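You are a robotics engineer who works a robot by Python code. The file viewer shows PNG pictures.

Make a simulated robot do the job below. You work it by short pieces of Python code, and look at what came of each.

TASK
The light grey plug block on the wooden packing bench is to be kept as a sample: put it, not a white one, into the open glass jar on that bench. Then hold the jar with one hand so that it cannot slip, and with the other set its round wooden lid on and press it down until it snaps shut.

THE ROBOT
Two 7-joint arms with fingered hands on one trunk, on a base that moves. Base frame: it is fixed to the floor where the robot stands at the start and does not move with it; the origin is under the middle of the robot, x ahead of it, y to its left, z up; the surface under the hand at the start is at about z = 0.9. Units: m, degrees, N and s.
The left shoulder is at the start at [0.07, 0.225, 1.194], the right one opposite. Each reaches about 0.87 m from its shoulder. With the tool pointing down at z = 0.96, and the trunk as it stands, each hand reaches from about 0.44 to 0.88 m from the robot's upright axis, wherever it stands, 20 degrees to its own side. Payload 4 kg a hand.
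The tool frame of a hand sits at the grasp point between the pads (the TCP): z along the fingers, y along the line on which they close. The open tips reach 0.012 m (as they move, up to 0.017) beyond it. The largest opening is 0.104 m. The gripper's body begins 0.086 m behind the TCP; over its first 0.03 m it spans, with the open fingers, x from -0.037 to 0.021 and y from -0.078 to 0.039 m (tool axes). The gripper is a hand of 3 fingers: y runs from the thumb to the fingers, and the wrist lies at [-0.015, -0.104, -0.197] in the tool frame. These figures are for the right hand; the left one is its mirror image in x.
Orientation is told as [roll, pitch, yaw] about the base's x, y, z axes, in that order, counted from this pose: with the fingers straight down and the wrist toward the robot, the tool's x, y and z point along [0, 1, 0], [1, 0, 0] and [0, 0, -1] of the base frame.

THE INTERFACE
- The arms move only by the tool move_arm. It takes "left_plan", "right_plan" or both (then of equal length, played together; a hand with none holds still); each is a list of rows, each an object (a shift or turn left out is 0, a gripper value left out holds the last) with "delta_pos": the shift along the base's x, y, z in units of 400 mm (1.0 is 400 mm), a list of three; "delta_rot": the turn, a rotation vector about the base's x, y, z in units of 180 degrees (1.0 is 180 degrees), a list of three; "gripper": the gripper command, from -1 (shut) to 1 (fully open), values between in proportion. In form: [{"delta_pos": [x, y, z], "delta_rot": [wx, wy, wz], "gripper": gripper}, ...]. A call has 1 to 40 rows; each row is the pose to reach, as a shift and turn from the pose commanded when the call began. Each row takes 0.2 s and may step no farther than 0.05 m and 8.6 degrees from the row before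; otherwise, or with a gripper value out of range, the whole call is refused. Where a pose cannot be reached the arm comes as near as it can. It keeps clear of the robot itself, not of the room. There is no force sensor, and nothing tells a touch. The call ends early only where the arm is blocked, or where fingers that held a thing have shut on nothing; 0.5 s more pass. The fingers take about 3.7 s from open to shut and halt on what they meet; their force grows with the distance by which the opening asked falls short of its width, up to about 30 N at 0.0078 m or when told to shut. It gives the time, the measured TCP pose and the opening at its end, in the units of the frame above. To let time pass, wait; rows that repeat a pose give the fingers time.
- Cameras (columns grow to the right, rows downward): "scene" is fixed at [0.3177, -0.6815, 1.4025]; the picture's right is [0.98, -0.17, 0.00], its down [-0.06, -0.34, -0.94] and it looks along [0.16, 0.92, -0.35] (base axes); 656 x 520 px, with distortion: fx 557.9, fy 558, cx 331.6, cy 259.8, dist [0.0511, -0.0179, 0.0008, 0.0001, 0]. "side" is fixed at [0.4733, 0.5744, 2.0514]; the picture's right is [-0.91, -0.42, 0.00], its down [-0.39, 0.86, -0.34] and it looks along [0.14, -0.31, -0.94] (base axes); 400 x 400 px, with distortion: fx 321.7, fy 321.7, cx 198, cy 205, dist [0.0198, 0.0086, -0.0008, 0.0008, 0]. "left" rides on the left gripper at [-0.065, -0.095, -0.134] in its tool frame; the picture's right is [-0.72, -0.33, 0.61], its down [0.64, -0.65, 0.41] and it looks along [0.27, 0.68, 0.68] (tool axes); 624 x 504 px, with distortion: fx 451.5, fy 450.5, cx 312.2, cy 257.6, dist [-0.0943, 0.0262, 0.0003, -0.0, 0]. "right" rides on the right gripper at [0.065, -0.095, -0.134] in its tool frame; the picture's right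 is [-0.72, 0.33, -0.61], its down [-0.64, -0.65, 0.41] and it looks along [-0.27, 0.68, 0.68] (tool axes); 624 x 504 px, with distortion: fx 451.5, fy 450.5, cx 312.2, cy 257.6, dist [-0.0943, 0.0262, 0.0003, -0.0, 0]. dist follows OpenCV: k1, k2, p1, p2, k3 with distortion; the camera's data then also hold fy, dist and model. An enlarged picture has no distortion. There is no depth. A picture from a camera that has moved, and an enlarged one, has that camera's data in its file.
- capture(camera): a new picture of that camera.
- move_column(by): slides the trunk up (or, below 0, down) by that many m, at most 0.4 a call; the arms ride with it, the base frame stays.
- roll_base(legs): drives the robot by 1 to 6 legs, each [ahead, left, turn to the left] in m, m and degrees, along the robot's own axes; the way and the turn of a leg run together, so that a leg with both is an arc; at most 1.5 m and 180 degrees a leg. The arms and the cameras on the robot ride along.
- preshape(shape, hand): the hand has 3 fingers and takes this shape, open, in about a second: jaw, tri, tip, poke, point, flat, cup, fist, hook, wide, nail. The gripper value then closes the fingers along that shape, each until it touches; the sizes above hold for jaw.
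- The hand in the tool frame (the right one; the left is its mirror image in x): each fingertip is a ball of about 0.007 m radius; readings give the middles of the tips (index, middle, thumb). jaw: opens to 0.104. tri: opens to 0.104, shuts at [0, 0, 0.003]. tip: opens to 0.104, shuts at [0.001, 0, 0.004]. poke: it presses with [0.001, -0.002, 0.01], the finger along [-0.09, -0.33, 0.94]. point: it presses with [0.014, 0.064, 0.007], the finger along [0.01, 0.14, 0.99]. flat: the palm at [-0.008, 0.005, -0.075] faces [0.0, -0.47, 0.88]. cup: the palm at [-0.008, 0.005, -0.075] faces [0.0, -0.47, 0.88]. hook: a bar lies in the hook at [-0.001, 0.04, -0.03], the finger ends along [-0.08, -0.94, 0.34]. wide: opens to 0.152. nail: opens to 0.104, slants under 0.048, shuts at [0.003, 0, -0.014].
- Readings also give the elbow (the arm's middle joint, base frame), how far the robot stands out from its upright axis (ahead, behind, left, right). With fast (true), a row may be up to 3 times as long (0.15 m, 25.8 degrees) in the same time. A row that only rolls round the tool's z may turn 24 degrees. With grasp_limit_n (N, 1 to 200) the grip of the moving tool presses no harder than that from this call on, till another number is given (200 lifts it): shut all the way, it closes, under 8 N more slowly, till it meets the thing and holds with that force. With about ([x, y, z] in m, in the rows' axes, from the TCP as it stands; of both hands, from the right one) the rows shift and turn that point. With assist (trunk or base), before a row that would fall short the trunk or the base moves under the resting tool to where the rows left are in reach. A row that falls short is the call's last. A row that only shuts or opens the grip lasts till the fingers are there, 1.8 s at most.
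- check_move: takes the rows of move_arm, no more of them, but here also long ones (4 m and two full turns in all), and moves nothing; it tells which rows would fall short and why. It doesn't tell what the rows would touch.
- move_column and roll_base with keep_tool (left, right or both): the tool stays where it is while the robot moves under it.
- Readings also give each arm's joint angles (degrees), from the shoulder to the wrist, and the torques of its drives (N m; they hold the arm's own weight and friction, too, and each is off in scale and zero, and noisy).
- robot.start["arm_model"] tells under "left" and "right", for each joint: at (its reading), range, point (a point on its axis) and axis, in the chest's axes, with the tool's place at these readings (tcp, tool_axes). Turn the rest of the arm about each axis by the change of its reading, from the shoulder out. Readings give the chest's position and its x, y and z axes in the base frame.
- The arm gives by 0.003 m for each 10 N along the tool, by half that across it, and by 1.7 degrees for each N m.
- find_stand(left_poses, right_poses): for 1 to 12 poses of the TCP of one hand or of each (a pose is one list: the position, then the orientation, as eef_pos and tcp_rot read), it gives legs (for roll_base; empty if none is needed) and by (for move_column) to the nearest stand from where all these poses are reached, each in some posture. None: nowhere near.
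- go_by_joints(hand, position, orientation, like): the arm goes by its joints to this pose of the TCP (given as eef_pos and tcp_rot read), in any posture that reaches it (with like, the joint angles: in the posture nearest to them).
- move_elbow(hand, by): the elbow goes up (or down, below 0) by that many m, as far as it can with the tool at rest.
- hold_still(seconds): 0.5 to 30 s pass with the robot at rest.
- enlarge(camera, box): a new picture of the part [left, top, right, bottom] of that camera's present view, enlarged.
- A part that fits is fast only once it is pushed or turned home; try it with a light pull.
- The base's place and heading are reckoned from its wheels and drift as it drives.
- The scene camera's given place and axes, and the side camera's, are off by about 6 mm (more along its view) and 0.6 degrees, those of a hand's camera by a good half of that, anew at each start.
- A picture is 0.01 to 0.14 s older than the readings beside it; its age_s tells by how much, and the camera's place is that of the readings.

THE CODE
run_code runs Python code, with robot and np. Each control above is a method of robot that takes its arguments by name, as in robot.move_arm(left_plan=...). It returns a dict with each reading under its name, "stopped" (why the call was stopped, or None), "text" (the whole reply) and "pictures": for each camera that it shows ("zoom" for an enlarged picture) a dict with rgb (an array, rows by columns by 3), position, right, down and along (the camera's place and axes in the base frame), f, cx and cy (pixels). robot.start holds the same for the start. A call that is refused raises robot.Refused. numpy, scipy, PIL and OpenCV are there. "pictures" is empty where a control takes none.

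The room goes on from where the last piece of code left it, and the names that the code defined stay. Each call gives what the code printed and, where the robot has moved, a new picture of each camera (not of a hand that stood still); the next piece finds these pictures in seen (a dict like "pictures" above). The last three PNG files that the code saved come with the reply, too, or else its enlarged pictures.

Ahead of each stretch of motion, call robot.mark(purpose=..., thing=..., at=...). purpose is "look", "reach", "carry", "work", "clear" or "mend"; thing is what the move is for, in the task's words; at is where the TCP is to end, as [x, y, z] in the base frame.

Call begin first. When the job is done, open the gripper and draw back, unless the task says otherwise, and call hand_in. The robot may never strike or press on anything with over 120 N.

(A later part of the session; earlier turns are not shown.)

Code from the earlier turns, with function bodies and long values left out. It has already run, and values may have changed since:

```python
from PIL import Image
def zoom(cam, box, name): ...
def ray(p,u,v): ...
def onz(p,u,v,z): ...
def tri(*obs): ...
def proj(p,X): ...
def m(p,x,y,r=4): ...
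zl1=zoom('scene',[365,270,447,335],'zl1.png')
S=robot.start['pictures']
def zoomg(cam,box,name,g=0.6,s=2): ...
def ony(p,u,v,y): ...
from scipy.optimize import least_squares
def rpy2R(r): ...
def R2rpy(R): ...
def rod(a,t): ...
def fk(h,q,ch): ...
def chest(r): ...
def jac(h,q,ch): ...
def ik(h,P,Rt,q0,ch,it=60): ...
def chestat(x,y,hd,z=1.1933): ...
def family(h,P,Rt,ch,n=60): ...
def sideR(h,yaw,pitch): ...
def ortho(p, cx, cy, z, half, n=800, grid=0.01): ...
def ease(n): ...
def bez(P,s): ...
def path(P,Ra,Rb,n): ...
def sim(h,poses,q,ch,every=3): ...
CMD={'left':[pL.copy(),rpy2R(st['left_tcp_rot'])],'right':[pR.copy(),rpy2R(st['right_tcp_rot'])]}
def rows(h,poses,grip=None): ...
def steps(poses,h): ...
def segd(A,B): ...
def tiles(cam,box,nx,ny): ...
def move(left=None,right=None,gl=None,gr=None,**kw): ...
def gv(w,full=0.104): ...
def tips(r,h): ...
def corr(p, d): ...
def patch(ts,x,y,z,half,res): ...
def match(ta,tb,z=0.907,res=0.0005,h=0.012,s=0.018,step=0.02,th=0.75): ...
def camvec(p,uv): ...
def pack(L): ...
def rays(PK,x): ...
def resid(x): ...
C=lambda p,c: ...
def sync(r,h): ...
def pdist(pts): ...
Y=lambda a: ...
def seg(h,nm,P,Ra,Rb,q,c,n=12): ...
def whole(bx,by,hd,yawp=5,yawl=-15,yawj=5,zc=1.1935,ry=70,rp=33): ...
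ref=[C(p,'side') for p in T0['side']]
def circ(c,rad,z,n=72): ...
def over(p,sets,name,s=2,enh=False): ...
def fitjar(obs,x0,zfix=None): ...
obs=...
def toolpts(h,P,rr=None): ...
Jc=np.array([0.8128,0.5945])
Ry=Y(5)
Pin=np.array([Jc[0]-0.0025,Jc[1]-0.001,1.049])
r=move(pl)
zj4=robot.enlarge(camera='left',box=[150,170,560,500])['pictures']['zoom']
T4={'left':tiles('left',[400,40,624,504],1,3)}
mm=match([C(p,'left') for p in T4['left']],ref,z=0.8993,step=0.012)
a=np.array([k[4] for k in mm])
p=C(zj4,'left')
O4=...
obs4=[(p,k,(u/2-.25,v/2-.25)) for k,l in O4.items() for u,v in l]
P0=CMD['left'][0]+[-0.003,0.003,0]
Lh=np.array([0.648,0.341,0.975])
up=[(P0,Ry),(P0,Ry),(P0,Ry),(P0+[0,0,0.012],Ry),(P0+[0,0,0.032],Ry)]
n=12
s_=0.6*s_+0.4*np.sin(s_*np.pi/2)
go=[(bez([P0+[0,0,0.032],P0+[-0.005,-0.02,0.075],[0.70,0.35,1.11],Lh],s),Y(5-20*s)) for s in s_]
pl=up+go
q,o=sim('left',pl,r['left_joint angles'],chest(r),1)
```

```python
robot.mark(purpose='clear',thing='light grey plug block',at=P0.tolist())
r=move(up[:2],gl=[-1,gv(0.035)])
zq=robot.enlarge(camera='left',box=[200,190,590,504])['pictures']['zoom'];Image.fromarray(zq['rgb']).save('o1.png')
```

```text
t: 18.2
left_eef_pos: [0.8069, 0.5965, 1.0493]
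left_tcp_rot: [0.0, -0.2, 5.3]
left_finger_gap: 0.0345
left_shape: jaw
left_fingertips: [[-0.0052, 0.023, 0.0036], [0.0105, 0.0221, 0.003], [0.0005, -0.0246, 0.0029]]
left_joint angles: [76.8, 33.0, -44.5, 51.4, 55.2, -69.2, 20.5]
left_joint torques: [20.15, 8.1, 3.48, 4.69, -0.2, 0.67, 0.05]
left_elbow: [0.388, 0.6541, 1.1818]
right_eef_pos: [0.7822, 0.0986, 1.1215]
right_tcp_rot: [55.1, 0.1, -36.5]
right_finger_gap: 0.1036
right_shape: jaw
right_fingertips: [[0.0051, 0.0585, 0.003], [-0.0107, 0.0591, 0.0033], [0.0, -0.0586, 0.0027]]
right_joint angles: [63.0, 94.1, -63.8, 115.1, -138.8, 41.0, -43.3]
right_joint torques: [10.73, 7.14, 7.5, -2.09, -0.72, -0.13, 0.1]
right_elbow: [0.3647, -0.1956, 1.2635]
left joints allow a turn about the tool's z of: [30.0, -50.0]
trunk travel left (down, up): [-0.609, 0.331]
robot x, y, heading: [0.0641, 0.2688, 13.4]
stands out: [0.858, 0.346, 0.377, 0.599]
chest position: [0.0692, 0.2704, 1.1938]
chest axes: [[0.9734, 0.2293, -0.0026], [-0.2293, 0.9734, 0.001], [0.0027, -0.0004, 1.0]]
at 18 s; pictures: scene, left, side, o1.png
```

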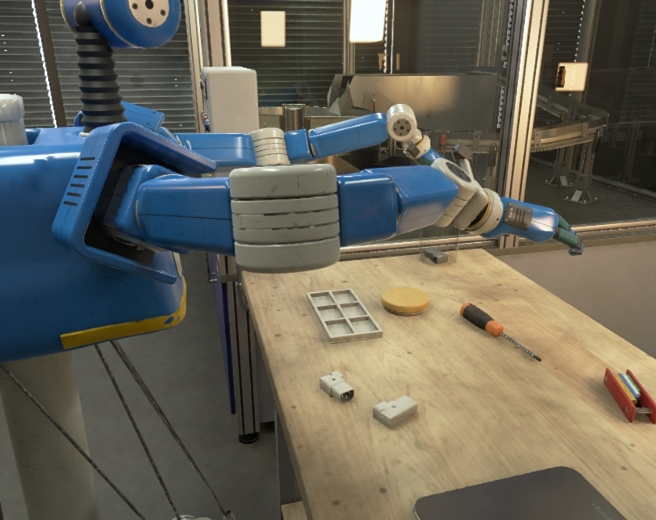

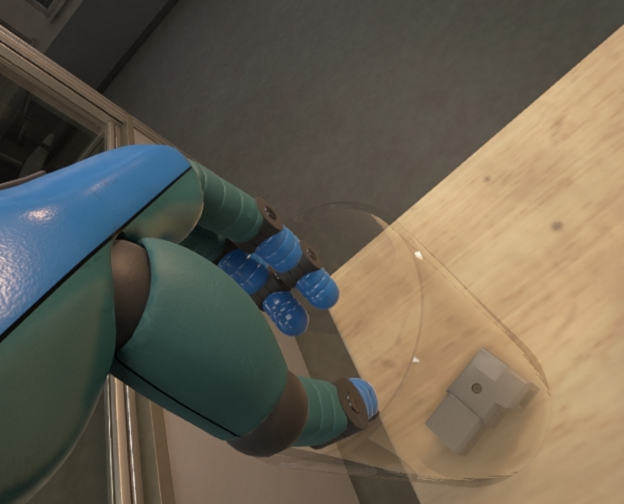

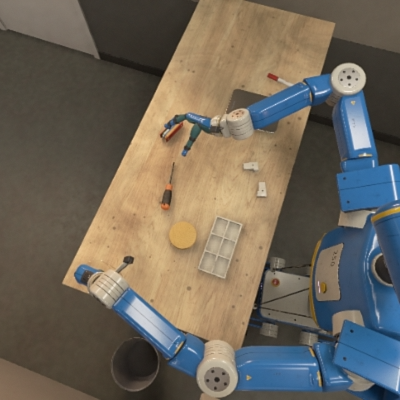

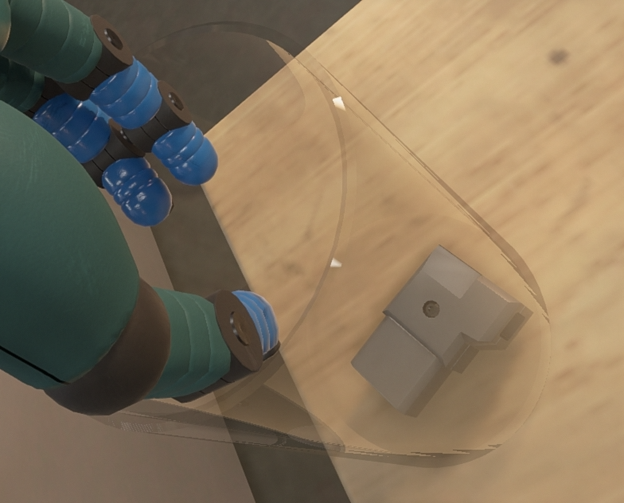

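```python
r5=r;T5={'left':tiles('left',[400,40,624,504],1,3)}
robot.mark(purpose='reach',thing='round wooden lid',at=[0.648,0.341,0.918])
r=move(up[3:]+go,gl=[gv(0.035)]*2+[1]*len(go))
r=robot.preshape(shape='wide',hand='left');print(r['text'])
zl4=robot.enlarge(camera='left',box=[230,220,560,504])['pictures']['zoom']
Lc=np.array([0.648,0.341])
over(C(zl4,'left'),[circ(Lc,0.05,0.922),circ(Lc,0.05,0.908)],'o1.png')
Lr=np.array([0.6503,0.3367])
over(C(zl1,'scene'),[circ(Lr,0.05,0.922),circ(Lr,0.05,0.908),circ(Lr,0.046,0.8993)],'o2.png')
zl5=zoomg('scene',[340,230,470,335],'o3.png',1.0)
```

```text
t: 21.4
left_eef_pos: [0.6475, 0.3403, 0.9764]
left_tcp_rot: [0.1, -0.1, -15.1]
left_finger_gap: 0.0952
left_shape: jaw
left_fingertips: [[-0.007, 0.058, 0.0023], [0.0111, 0.0584, 0.0044], [0.0001, -0.0593, 0.0004]]
left_joint angles: [65.1, 28.4, -54.6, 98.8, 44.9, -78.4, 46.0]
left_joint torques: [16.78, 4.62, 5.24, 3.83, -0.44, 0.43, 0.06]
left_elbow: [0.376, 0.6433, 1.1029]
right_eef_pos: [0.7825, 0.0988, 1.1214]
right_tcp_rot: [55.1, 0.2, -36.5]
right_finger_gap: 0.1036
right_shape: jaw
right_fingertips: [[0.0051, 0.0585, 0.003], [-0.0107, 0.0591, 0.0033], [0.0, -0.0586, 0.0027]]
right_joint angles: [63.2, 94.0, -63.8, 115.1, -138.7, 41.2, -43.5]
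right_joint torques: [10.93, 6.79, 7.55, -1.73, -0.8, -0.13, 0.14]
right_elbow: [0.3636, -0.1971, 1.2641]
left joints allow a turn about the tool's z of: [120.0, -130.0]
trunk travel left (down, up): [-0.609, 0.331]
robot x, y, heading: [0.0641, 0.2688, 13.3]
stands out: [0.711, 0.346, 0.358, 0.6]
chest position: [0.0694, 0.27, 1.1933]
chest axes: [[0.9734, 0.2292, -0.0027], [-0.2292, 0.9734, 0.0013], [0.003, -0.0007, 1.0]]
t: 22.4
left_eef_pos: [0.6478, 0.3406, 0.9766]
left_tcp_rot: [0.1, 0.0, -15.0]
left_finger_gap: 0.1493
left_shape: wide
left_fingertips: [[-0.0061, 0.0816, -0.014], [0.011, 0.0802, -0.0114], [0.0, -0.0836, -0.0135]]
left_joint angles: [65.2, 28.4, -54.5, 98.7, 45.1, -78.5, 46.0]
left_joint torques: [17.05, 4.33, 5.22, 4.28, -0.46, 0.46, -0.02]
left_elbow: [0.376, 0.6433, 1.1029]
right_eef_pos: [0.7825, 0.0986, 1.1212]
right_tcp_rot: [55.1, 0.2, -36.5]
right_finger_gap: 0.1036
right_shape: jaw
right_fingertips: [[0.0051, 0.0585, 0.003], [-0.0107, 0.0591, 0.0033], [0.0, -0.0586, 0.0027]]
right_joint angles: [63.1, 94.0, -63.8, 115.1, -138.7, 41.2, -43.4]
right_joint torques: [10.86, 7.35, 7.6, -2.02, -0.71, -0.11, 0.11]
right_elbow: [0.3636, -0.1971, 1.2641]
trunk travel left (down, up): [-0.609, 0.331]
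robot x, y, heading: [0.0641, 0.2687, 13.4]
stands out: [0.711, 0.346, 0.358, 0.6]
chest position: [0.0694, 0.2698, 1.1933]
chest axes: [[0.9734, 0.2292, -0.0027], [-0.2292, 0.9734, 0.0015], [0.003, -0.0009, 1.0]]
at 22 s; pictures: scene, left, side, o1.png, o2.png, o3.png
```

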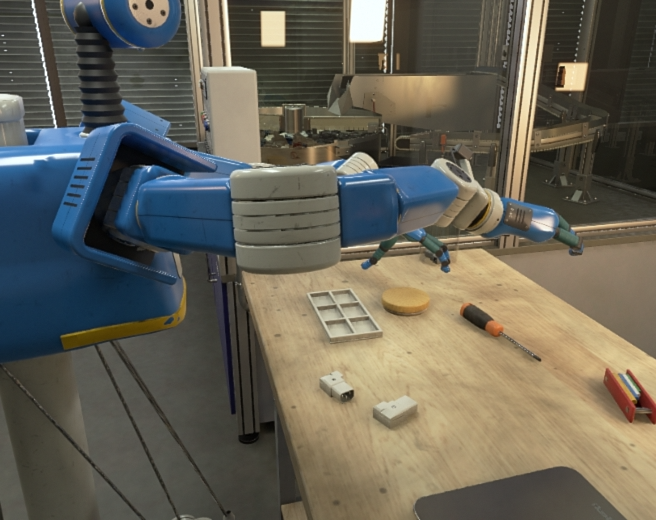

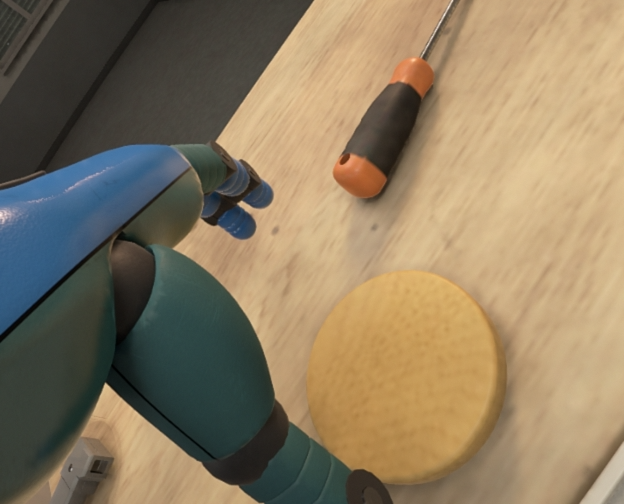

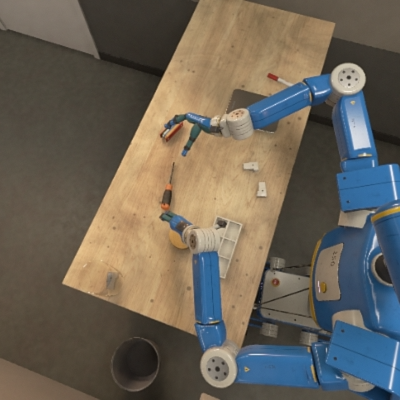

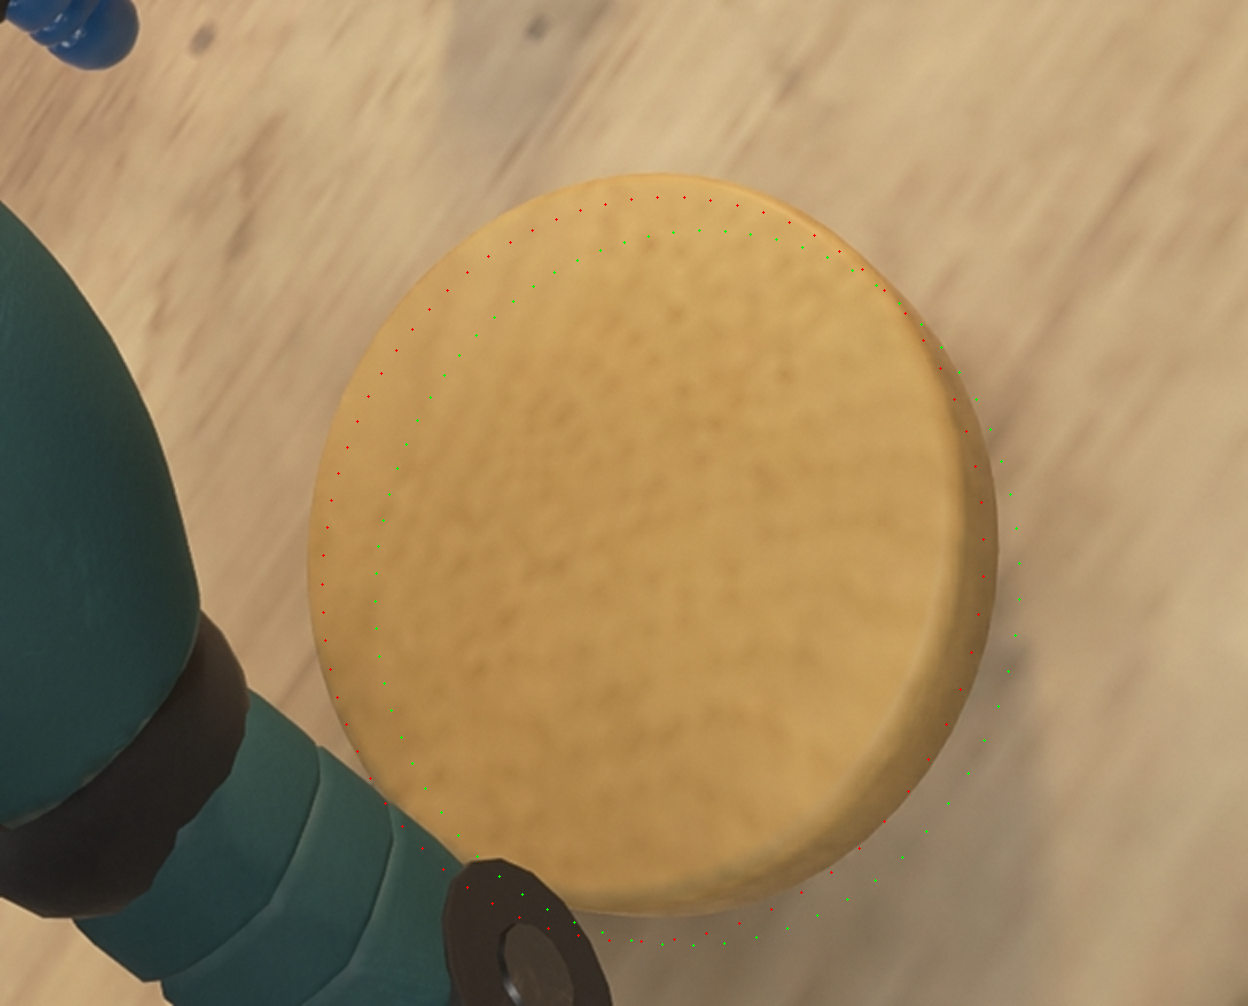

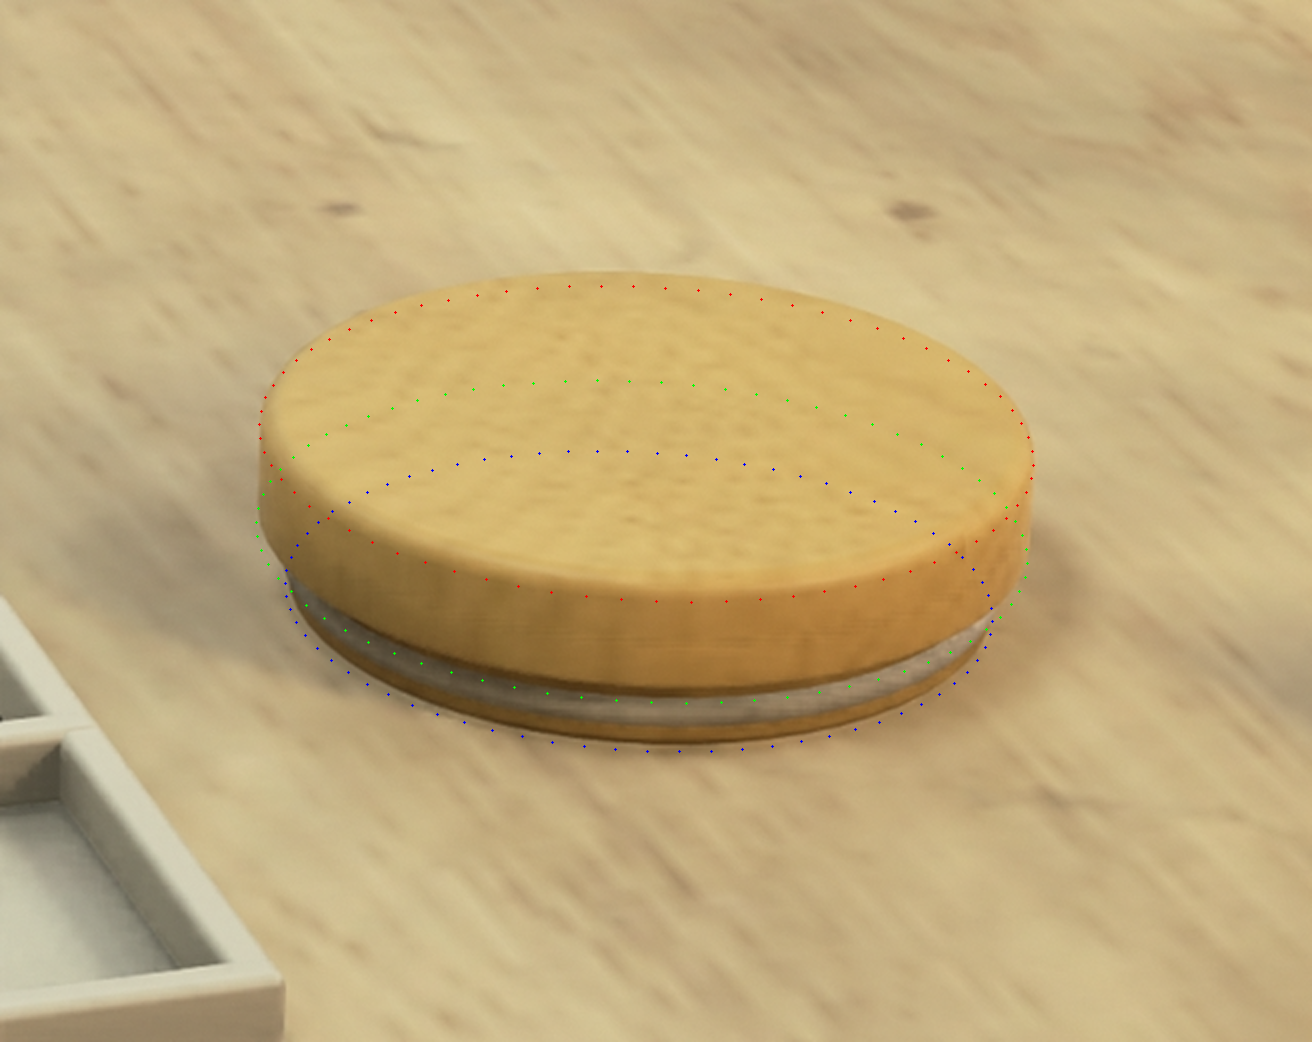

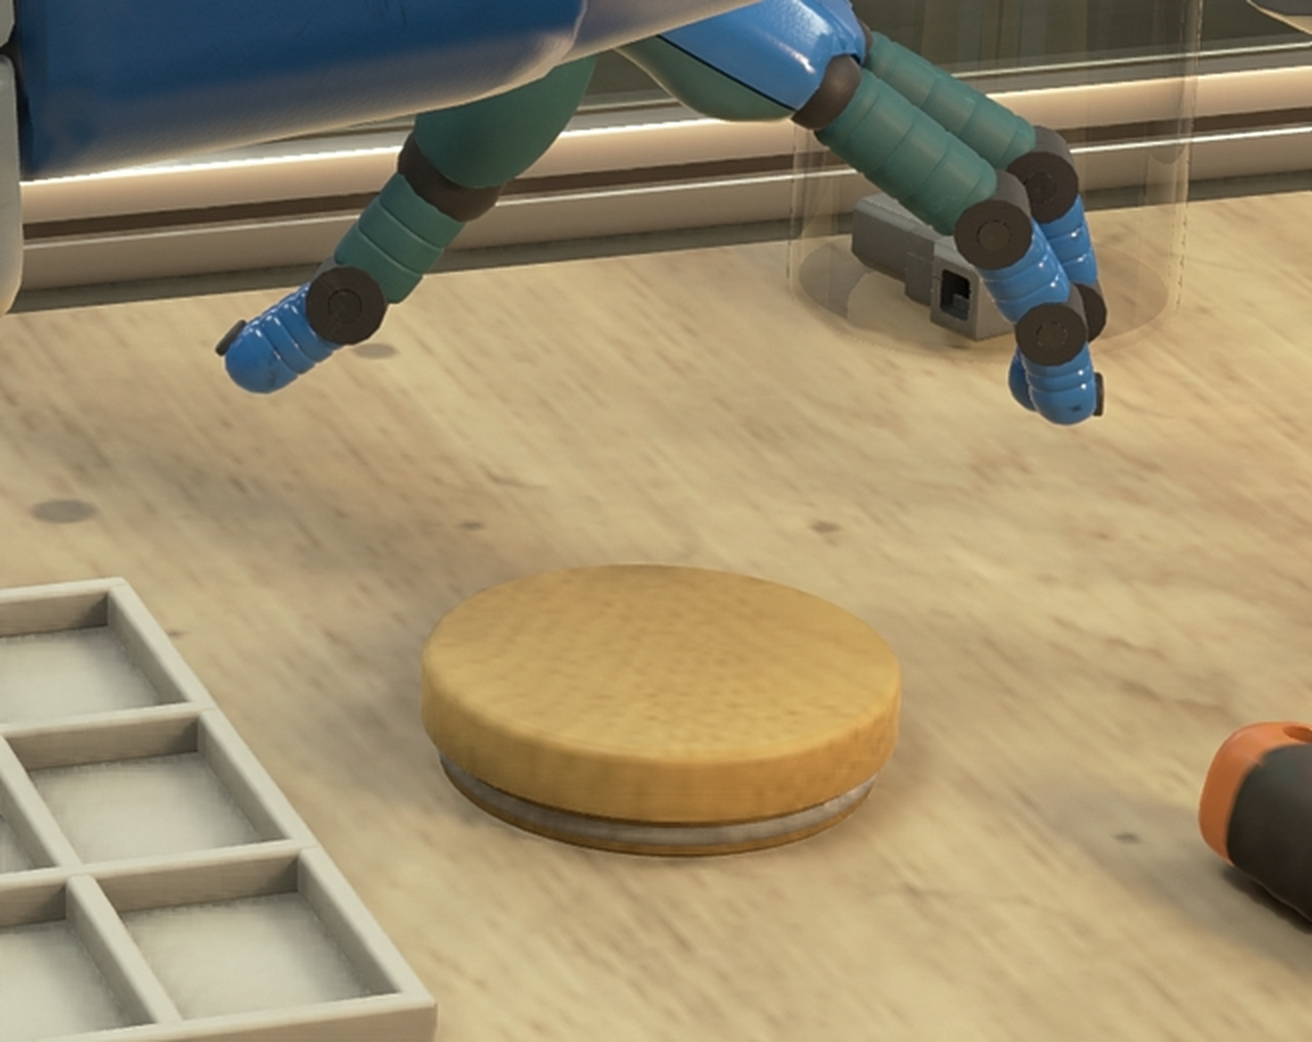

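```python
np.set_printoptions(precision=4)
r6=r;T6={'left':tiles('left',[220,0,624,504],2,3)}
mm=match([C(p,'left') for p in T6['left']],ref,z=0.8993,step=0.012);a=np.array([k[4] for k in mm]);print(len(a),np.median(a,0),a[:,2:].std(0))
def fitlid(obs,x0):
    def f(x):
        out=[]
        for p,kind,uv in obs:
            z,rad={'t':(x[2]-0.0005,0.0496),'b':(x[2]-0.015,0.05)}[kind]
            out.append(np.linalg.norm(onz(p,*uv,z)[:2]-x[:2])-rad)
        return np.array(out)*1000
    s=least_squares(f,x0);return s.x,np.round(s.fun,1)
mk=lambda p,O:[(p,k,(u/2-.25,v/2-.25)) for k,l in O.items() for u,v in l]
ol=mk(C(zl4,'left'),dict(t=[(650,172),(500,215),(400,312),(340,405),(308,560),(330,690),(385,797),(760,194)],b=[(998,540),(975,690),(920,795),(830,872),(700,913),(975,410)]))
print(fitlid(ol,[0.648,0.341,0.925]))
print('tips in scene',proj(C(zl5,'scene'),tips(r,'left'))*2)
for uv,t in zip([(1062,392),(1042,380),(260,357)],tips(r,'left')): print(ony(C(zl5,'scene'),uv[0]/2,uv[1]/2,t[1]-0.002)-t)
```

```text
62 [ 0.76    0.214  -0.0029 -0.0026] [0.0017 0.0009]
(array([0.6507, 0.3395, 0.9255]), array([ 0.4,  0.5, -0.9,  0.2,  0.2, -0.2,  0.2, -0. , -0.5, -0. ,  0.5,  0.2, -0.3, -0.2]))
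tips in scene [[1058.2676  378.7808]
 [1042.6023  360.3208]
 [ 250.6031  346.488 ]]
[ 0.0002 -0.002  -0.0022]
[-0.0006 -0.002  -0.0036]
[ 0.0016 -0.002  -0.0017]
at 22 s; pictures: 116_zoom.png, 117_zoom.png, 118_zoom.png
```

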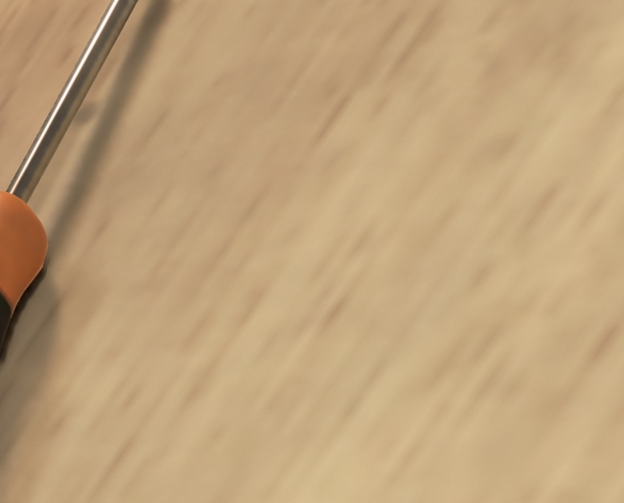

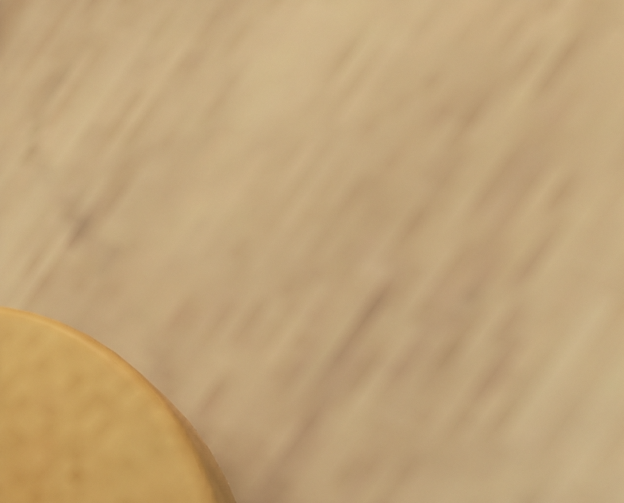

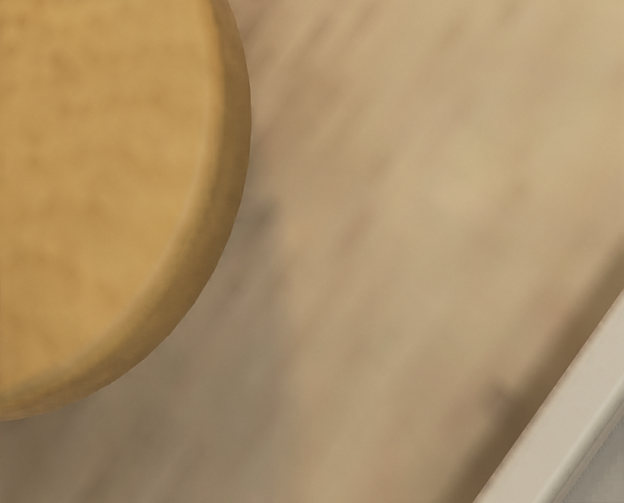

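```python
sync(r,'left')
GL=np.array([0.6505,0.3383,0.922])
robot.mark(purpose='reach',thing='round wooden lid',at=GL.tolist())
pl=path([CMD['left'][0],GL+[0,0,0.03],GL],Y(-15),Y(-15),5)
r=move(pl+[pl[-1]]*2,gl=[gv(0.12,0.152)]*5+[-1,-1],grasp_limit_n=28)
zl6=robot.enlarge(camera='left',box=[180,180,520,480])['pictures']['zoom']
Lc=np.array([0.6507,0.3395])
over(C(zl6,'left'),[circ(Lc,0.05,0.925),circ(Lc,0.05,0.9105)],'o1.png')
zl7=robot.enlarge(camera='scene',box=[360,255,452,328])['pictures']['zoom']
over(C(zl7,'scene'),[circ(Lr,0.05,0.924),circ(Lr,0.05,0.91)],'o2.png')
```

```text
t: 25.6
left_eef_pos: [0.6501, 0.3376, 0.9235]
left_tcp_rot: [0.1, 0.2, -15.0]
left_finger_gap: 0.093
left_shape: wide
left_fingertips: [[-0.0065, 0.0501, 0.0035], [0.0119, 0.0516, 0.004], [-0.0005, -0.0572, 0.0024]]
left_joint angles: [61.5, 26.9, -58.5, 95.6, 40.7, -73.0, 46.4]
left_joint torques: [16.07, 3.18, 4.52, 3.63, -0.28, 0.22, -0.08]
left_elbow: [0.3645, 0.641, 1.0816]
right_eef_pos: [0.7824, 0.0985, 1.1214]
right_tcp_rot: [55.1, 0.2, -36.5]
right_finger_gap: 0.1036
right_shape: jaw
right_fingertips: [[0.0051, 0.0585, 0.003], [-0.0107, 0.0591, 0.0033], [0.0, -0.0586, 0.0027]]
right_joint angles: [63.0, 94.0, -63.8, 115.1, -138.9, 41.1, -43.3]
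right_joint torques: [11.02, 7.25, 7.36, -1.8, -0.72, -0.12, 0.07]
right_elbow: [0.3636, -0.199, 1.2603]
left joints allow a turn about the tool's z of: [110.0, -120.0]
trunk travel left (down, up): [-0.609, 0.331]
robot x, y, heading: [0.0641, 0.2688, 13.4]
stands out: [0.711, 0.346, 0.356, 0.6]
chest position: [0.0694, 0.2704, 1.1949]
chest axes: [[0.9734, 0.2292, -0.0024], [-0.2292, 0.9734, 0.0016], [0.0027, -0.001, 1.0]]
at 26 s; pictures: scene, left, side, o1.png, o2.png
```

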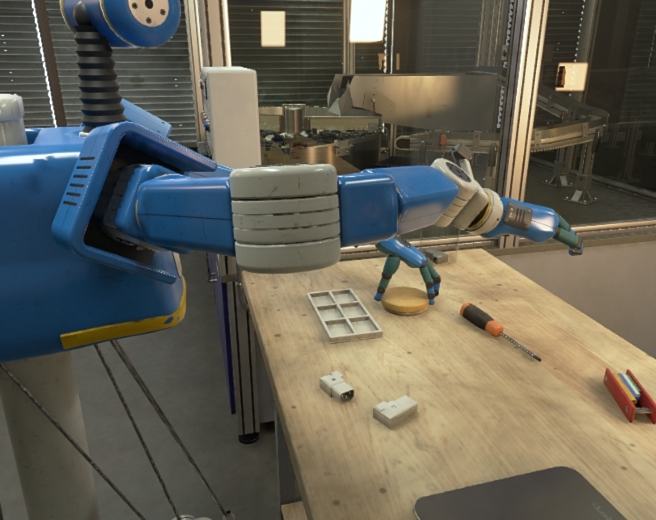

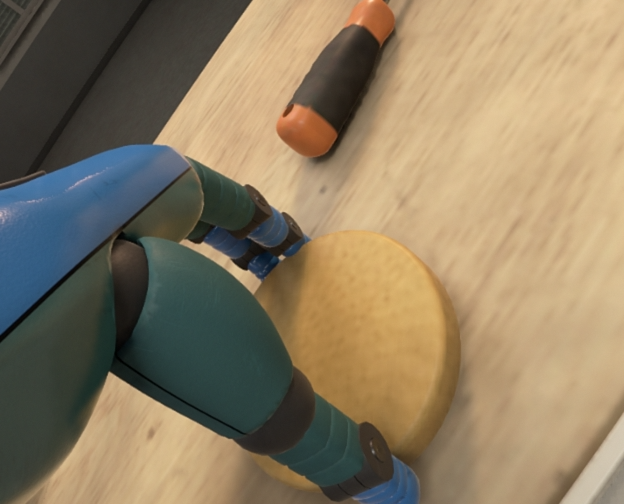

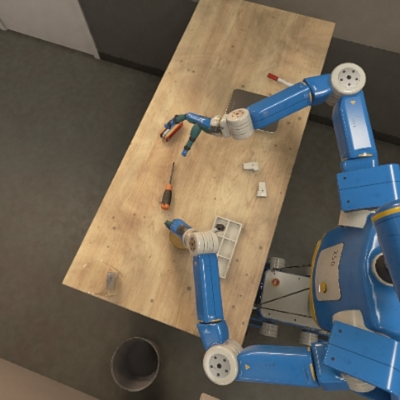

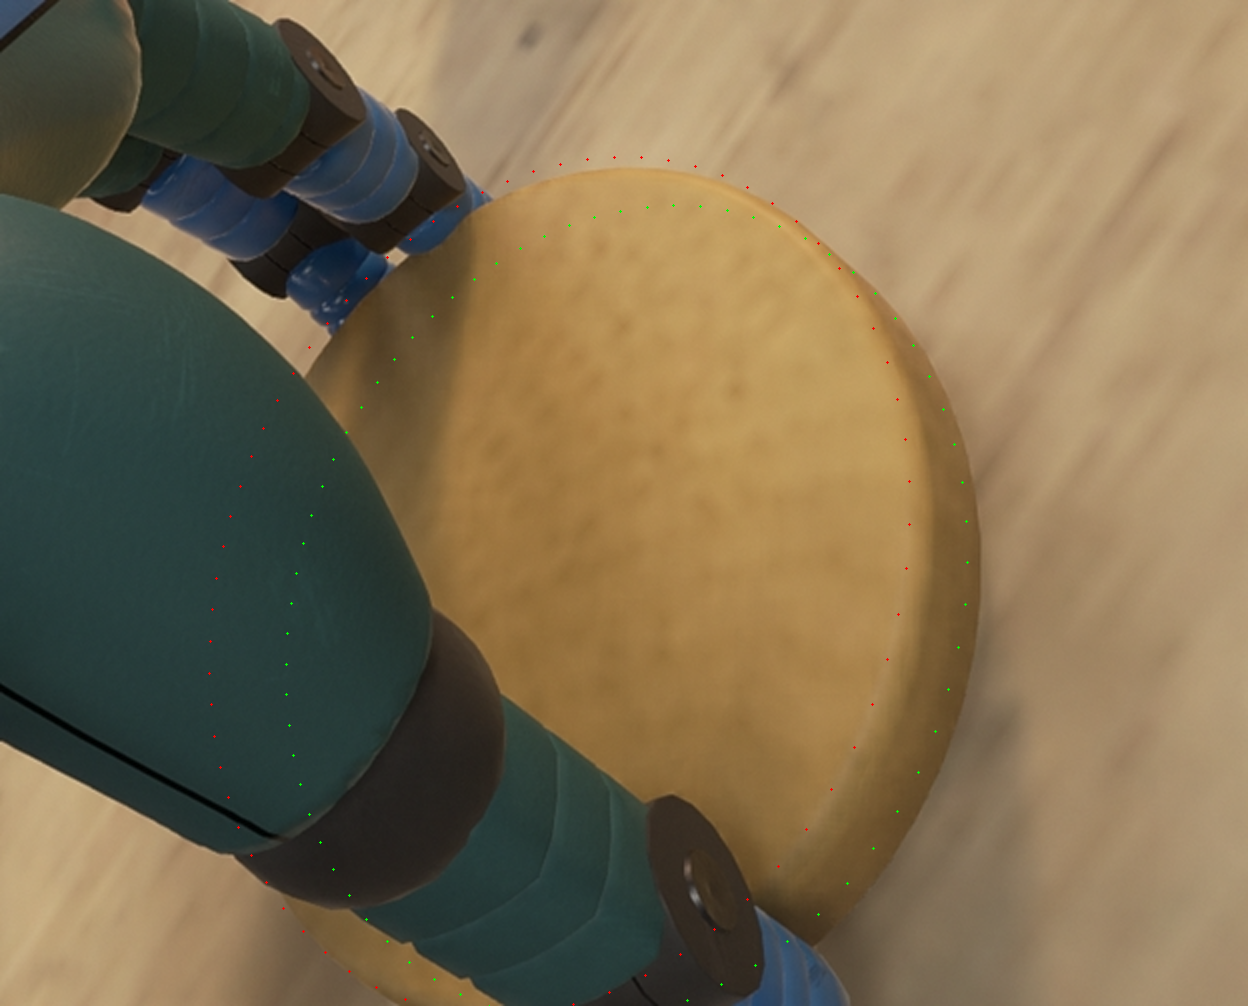

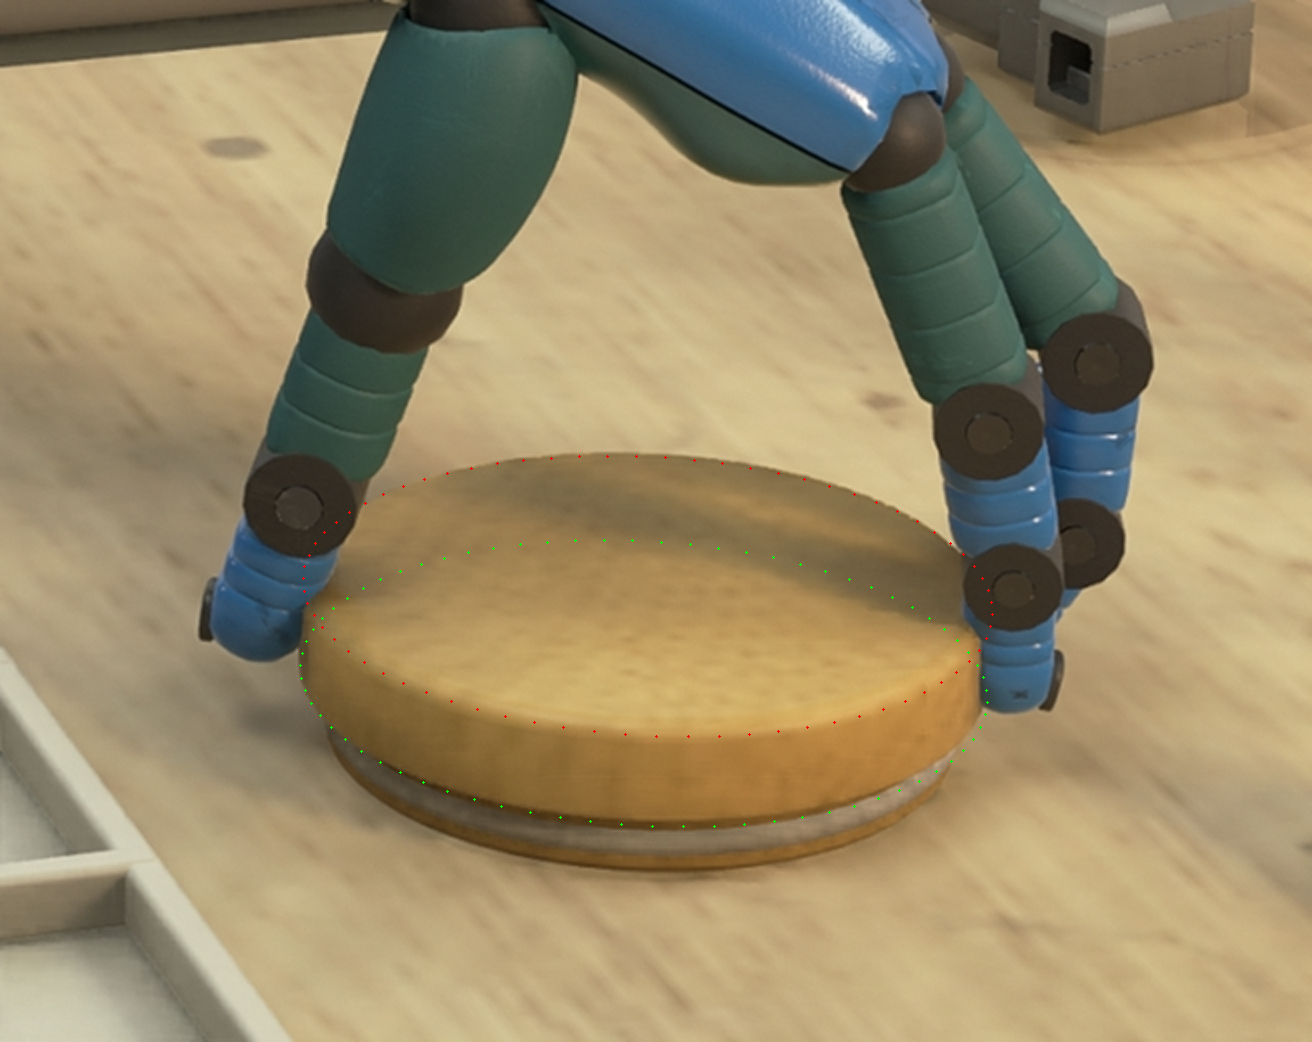

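```python
r7=r
ol7=mk(C(zl6,'left'),dict(t=[(640,167),(540,182),(460,222),(390,270),(320,355),(720,182),(295,910),(380,990)],b=[(982,570),(965,710),(915,825),(840,920),(960,415),(905,325)]))
xl,e=fitlid(ol7,[0.648,0.341,0.925]);print(xl,e)
Lt=rpy2R(r['left_tcp_rot']).T@(xl-np.array(r['left_eef_pos']));print('lid top centre in tool',Lt)
def body(h,P,R,pts,lid=False):
    sx=1 if h=='right' else -1
    T=[(0,-0.085,-0.012,.009),(0,-0.05,-0.055,.013),(0,-0.03,-0.085,.02),(0,0.082,-0.012,.012),(-.004,0.07,-0.05,.018),(-.004,0.03,-0.082,.025),(-.008,-0.01,-0.1,.028),(-.012,-0.055,-0.135,.045),(0.069,-0.106,-0.145,.027),(0.03,-0.09,-0.16,.02)]
    if lid:T=[t for t in T if abs(t[1])<0.08 or t[2]<-0.1]+[(0,-0.058,0,.009),(0,0.055,0,.012)]+[(0.04*np.cos(a),0.04*np.sin(a),0.011,0.013) for a in np.arange(0,6.28,0.5)]
    T=np.array(T);c=P+(T[:,:3]*[sx,1,1])@R.T;rad=list(T[:,3])
    s=np.linspace(0,1,8)[:,None]
    return np.vstack([c,pts[3]+(pts[5]-pts[3])*s]),np.array(rad+[0.055]*8)
def gap(a,b): return (np.linalg.norm(a[0][:,None]-b[0][None],axis=2)-a[1][:,None]-b[1][None]).min()
Jc=np.array([0.811,0.5952])
Rg=sideR('right',70,33);hd=np.array([np.cos(np.radians(70)),np.sin(np.radians(70)),0])
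HL=np.r_[Jc-(Y(5)@Lt)[:2],1.118]
Pre=np.r_[Jc,0.99]-0.085*hd
nl=14
P_=CMD['left'][0]
pl=[(bez([P_,P_+[0,0,0.16],[0.71,0.42,1.135],HL],s),Y(-15+20*s)) for s in ease(nl)];pl+=[pl[-1]]*5
pr=[tuple(CMD['right'])]*5+path([CMD['right'][0],Pre-0.15*hd+[0,0,0.03],Pre],CMD['right'][1],Rg,14)
np.set_printoptions(precision=3)
ql,o_l=sim('left',pl,r['left_joint angles'],chest(r),2);qr,o_r=sim('right',pr,r['right_joint angles'],chest(r),2)
print([round(float(gap(body('left',*a,c,True),body('right',*b,d))),3) for a,b,c,d in zip(pl,pr,o_l,o_r)],min(pdist(k) for k in o_l),steps(pl,'left'),steps(pr,'right'))
Gr=np.r_[Jc,0.975]+0.005*hd
pl2=path([HL,HL-[0,0,0.048]],Y(5),Y(5),4);pr2=path([Pre,Gr],Rg,Rg,4)
ql,o_l=sim('left',pl2,ql,chest(r),3);qr,o_r=sim('right',pr2,qr,chest(r),3)
print([round(float(gap(body('left',*a,c,True),body('right',*b,d))),3) for a,b,c,d in zip(pl2,pr2,o_l,o_r)])
print(robot.check_move(left_plan=rows('left',pl+pl2),right_plan=rows('right',pr+pr2))['text'])
```

```text
[0.6489 0.3393 0.9247] [-0.  -0.  -0.4  0.5  0.1 -0.1 -0.3  0.  -0.2  0.2  0.2 -0.1  0.3 -0.3]
lid top centre in tool [ 0.0014 -0.0016 -0.0012]
0 [0.651 0.339 0.942] [ 63.  27. -57.  96.  42. -75.  47.] e0.0000 elb [0.37  0.638 1.091] wr [0.553 0.379 1.139]
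2 [0.655 0.345 0.993] [ 67.  28. -54.  97.  46. -80.  48.] e0.0000 elb [0.38  0.639 1.116] wr [0.556 0.381 1.19 ]
4 [0.669 0.364 1.045] [ 71.  30. -50.  95.  50. -84.  47.] e0.0000 elb [0.386 0.642 1.145] wr [0.568 0.395 1.242]
6 [0.693 0.401 1.086] [ 75.  32. -47.  89.  53. -86.  44.] e0.0000 elb [0.388 0.648 1.17 ] wr [0.59  0.425 1.284]
8 [0.727 0.453 1.111] [ 78.  34. -45.  80.  55. -84.  38.] e0.0000 elb [0.387 0.654 1.189] wr [0.623 0.471 1.308]
10 [0.765 0.515 1.121] [ 80.  35. -44.  67.  56. -80.  30.] e0.0000 elb [0.388 0.654 1.203] wr [0.66  0.527 1.318]
12 [0.8   0.572 1.12 ] [ 83.  33. -44.  51.  57. -75.  20.] e0.0000 elb [0.395 0.641 1.217] wr [0.694 0.58  1.317]
14 [0.813 0.594 1.118] [ 85.  31. -43.  43.  58. -73.  16.] e0.0001 elb [0.4   0.629 1.225] wr [0.707 0.6   1.315]
16 [0.813 0.594 1.118] [ 85.  31. -43.  43.  58. -73.  16.] e0.0001 elb [0.4   0.629 1.225] wr [0.707 0.6   1.315]
18 [0.813 0.594 1.118] [ 85.  31. -43.  43.  58. -73.  16.] e0.0001 elb [0.4   0.629 1.225] wr [0.707 0.6   1.315]
0 [0.782 0.101 1.121] [  63.   93.  -64.  115. -139.   42.  -43.] e0.0000 elb [ 0.37  -0.199  1.26 ] wr [0.596 0.026 1.222]
2 [0.782 0.101 1.121] [  63.   93.  -64.  115. -139.   42.  -43.] e0.0000 elb [ 0.37  -0.199  1.26 ] wr [0.596 0.026 1.222]
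4 [0.782 0.101 1.121] [  63.   93.  -64.  115. -139.   42.  -43.] e0.0000 elb [ 0.37  -0.199  1.26 ] wr [0.596 0.026 1.222]
6 [0.772 0.154 1.102] [  63.   86.  -64.  117. -146.   48.  -38.] e0.0000 elb [ 0.398 -0.183  1.24 ] wr [0.589 0.073 1.202]
8 [0.763 0.225 1.076] [  63.   75.  -65.  117. -153.   55.  -35.] e0.0000 elb [ 0.439 -0.148  1.209] wr [0.583 0.137 1.176]
10 [0.757 0.303 1.05 ] [  65.   62.  -67.  113. -159.   60.  -33.] e0.0000 elb [ 0.477 -0.097  1.176] wr [0.581 0.206 1.148]
12 [0.757 0.377 1.027] [  66.   50.  -69.  105. -162.   61.  -33.] e0.0000 elb [ 0.502 -0.039  1.151] wr [0.586 0.27  1.124]
14 [0.763 0.439 1.009] [  72.   42.  -76.   95. -163.   57.  -29.] e0.0030 elb [0.518 0.017 1.156] wr [0.597 0.324 1.105]
16 [0.773 0.486 0.997] [  76.   34.  -80.   85. -163.   52.  -28.] e0.0006 elb [0.523 0.062 1.159] wr [0.612 0.363 1.092]
18 [0.782 0.515 0.99 ] [  77.   29.  -81.   77. -163.   48.  -29.] e0.0000 elb [0.522 0.091 1.154] wr [0.624 0.388 1.085]
[0.186, 0.178, 0.174, 0.176, 0.186, 0.166, 0.148, 0.133, 0.124, 0.122, 0.125, 0.131, 0.136, 0.139, 0.125, 0.115, 0.108, 0.103, 0.101] 0.09977724493098716 (np.float64(0.03666412278738277), np.float64(1.7784256559766762)) (np.float64(0.04126506126133442), np.float64(1.4767098029298087))
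0 [0.813 0.594 1.108] [ 84.  31. -44.  43.  58. -72.  16.] e0.0000 elb [0.399 0.631 1.219] wr [0.707 0.6   1.306]
3 [0.813 0.594 1.07 ] [ 80.  31. -44.  46.  57. -69.  18.] e0.0001 elb [0.396 0.638 1.197] wr [0.707 0.6   1.267]
0 [0.788 0.533 0.987] [  77.   25.  -81.   72. -162.   46.  -30.] e0.0000 elb [0.52  0.112 1.151] wr [0.631 0.405 1.082]
3 [0.813 0.6   0.975] [  81.    8.  -81.   43. -157.   36.  -35.] e0.0001 elb [0.491 0.206 1.144] wr [0.655 0.472 1.07 ]
[0.083, 0.057, 0.031, 0.015]
every row is in reach
left fingertips at the last pose, as now bent (base frame): [[0.864, 0.592, 1.064], [0.862, 0.61, 1.064], [0.756, 0.589, 1.066]]
right fingertips at the last pose, as now bent (base frame): [[0.869, 0.585, 0.978], [0.867, 0.576, 0.964], [0.758, 0.621, 0.974]]
at 26 s; pictures: scene, side
```

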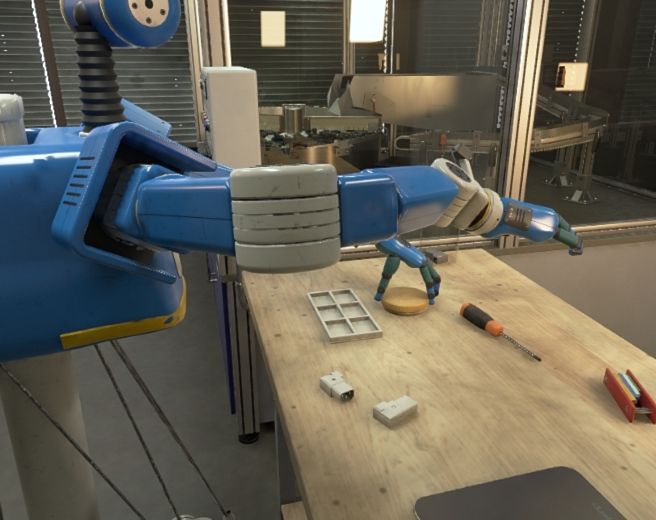

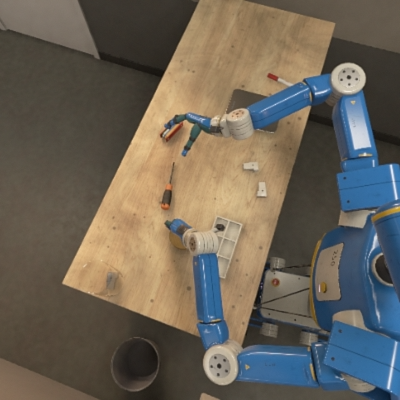

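```python
robot.mark(purpose='reach',thing='glass jar',at=[0.813,0.6,0.972])
rr_=robot.preshape(shape='wide',hand='right')
Pre=np.r_[Jc,0.985]-0.085*hd
pl=pl[:17]
P_=CMD['right'][0]
pr=[tuple(CMD['right'])]*3+[(bez([P_,Pre-0.15*hd+[0,0,0.03],Pre],s),sideR('right',53.5+16.5*s,34.9+3*np.sin(np.pi*s))) for s in ease(14)]
ql,o_l=sim('left',pl,r['left_joint angles'],chest(r),0);qr,o_r=sim('right',pr,r['right_joint angles'],chest(r),0)
g_=min(gap(body('left',*a,c,True),body('right',*b,d)) for a,b,c,d in zip(pl,pr,o_l,o_r));print(g_,qr);assert g_>0.05
robot.mark(purpose='carry',thing='round wooden lid',at=HL.tolist())
r=move(pl,pr)
zl8=robot.enlarge(camera='left',box=[180,180,520,480])['pictures']['zoom']
lidc=lambda dz,rad=0.05:toolpts('left',circ(Lt,rad,Lt[2]+dz))
over(C(zl8,'left'),[lidc(0.0005,0.0496),lidc(0.015),circ(Jc,0.05,1.065)],'o1.png')
zs8=robot.enlarge(camera='scene',box=[370,140,520,280])['pictures']['zoom']
Jr=np.array([0.8151,0.5933])
over(C(zs8,'scene'),[lidc(0.0005,0.0496),lidc(0.015),circ(Jr,0.05,1.0625),circ(Jr,0.05,0.9)],'o2.png')
zr8=robot.capture(camera='right')['pictures']['right']
over(C(zr8,'right'),[circ(Jc,0.05,1.065),circ(Jc,0.05,0.9005)],'o3.png',enh=True)
```

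```text
0.061547107850162264 [  71.787   27.151  -72.877   76.07  -162.628   49.787  -38.259]
t: 31.2
left_eef_pos: [0.8141, 0.5935, 1.1161]
left_tcp_rot: [0.1, 0.0, 5.1]
left_finger_gap: 0.0918
left_shape: wide
left_fingertips: [[-0.0056, 0.0522, 0.0043], [0.0113, 0.0507, 0.0039], [-0.0004, -0.0558, 0.0033]]
left_joint angles: [84.6, 31.1, -42.5, 44.0, 56.5, -73.6, 16.6]
left_joint torques: [22.39, 6.68, 3.2, 4.37, -0.12, 0.63, 0.02]
left_elbow: [0.3996, 0.6341, 1.224]
right_eef_pos: [0.7811, 0.5147, 0.986]
right_tcp_rot: [55.2, -0.2, -20.1]
right_finger_gap: 0.152
right_shape: wide
right_fingertips: [[0.0059, 0.0818, -0.0146], [-0.0119, 0.0834, -0.0123], [-0.0002, -0.0847, -0.015]]
right_joint angles: [70.9, 28.1, -71.7, 78.1, -163.4, 50.9, -38.5]
right_joint torques: [18.24, 4.59, 6.8, 1.02, -0.8, -0.07, 0.0]
right_elbow: [0.5121, 0.088, 1.1282]
left joints allow a turn about the tool's z of: [30.0, -50.0]
right joints allow a turn about the tool's z of: [100.0, 0.0]
trunk travel left (down, up): [-0.609, 0.331]
robot x, y, heading: [0.0641, 0.2688, 13.4]
stands out: [0.878, 0.346, 0.355, 0.346]
chest position: [0.0706, 0.2713, 1.1942]
chest axes: [[0.9734, 0.2293, -0.0037], [-0.2293, 0.9734, -0.0003], [0.0035, 0.0012, 1.0]]
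at 31 s; pictures: scene, right, left, side, o1.png, o2.png, o3.png
```

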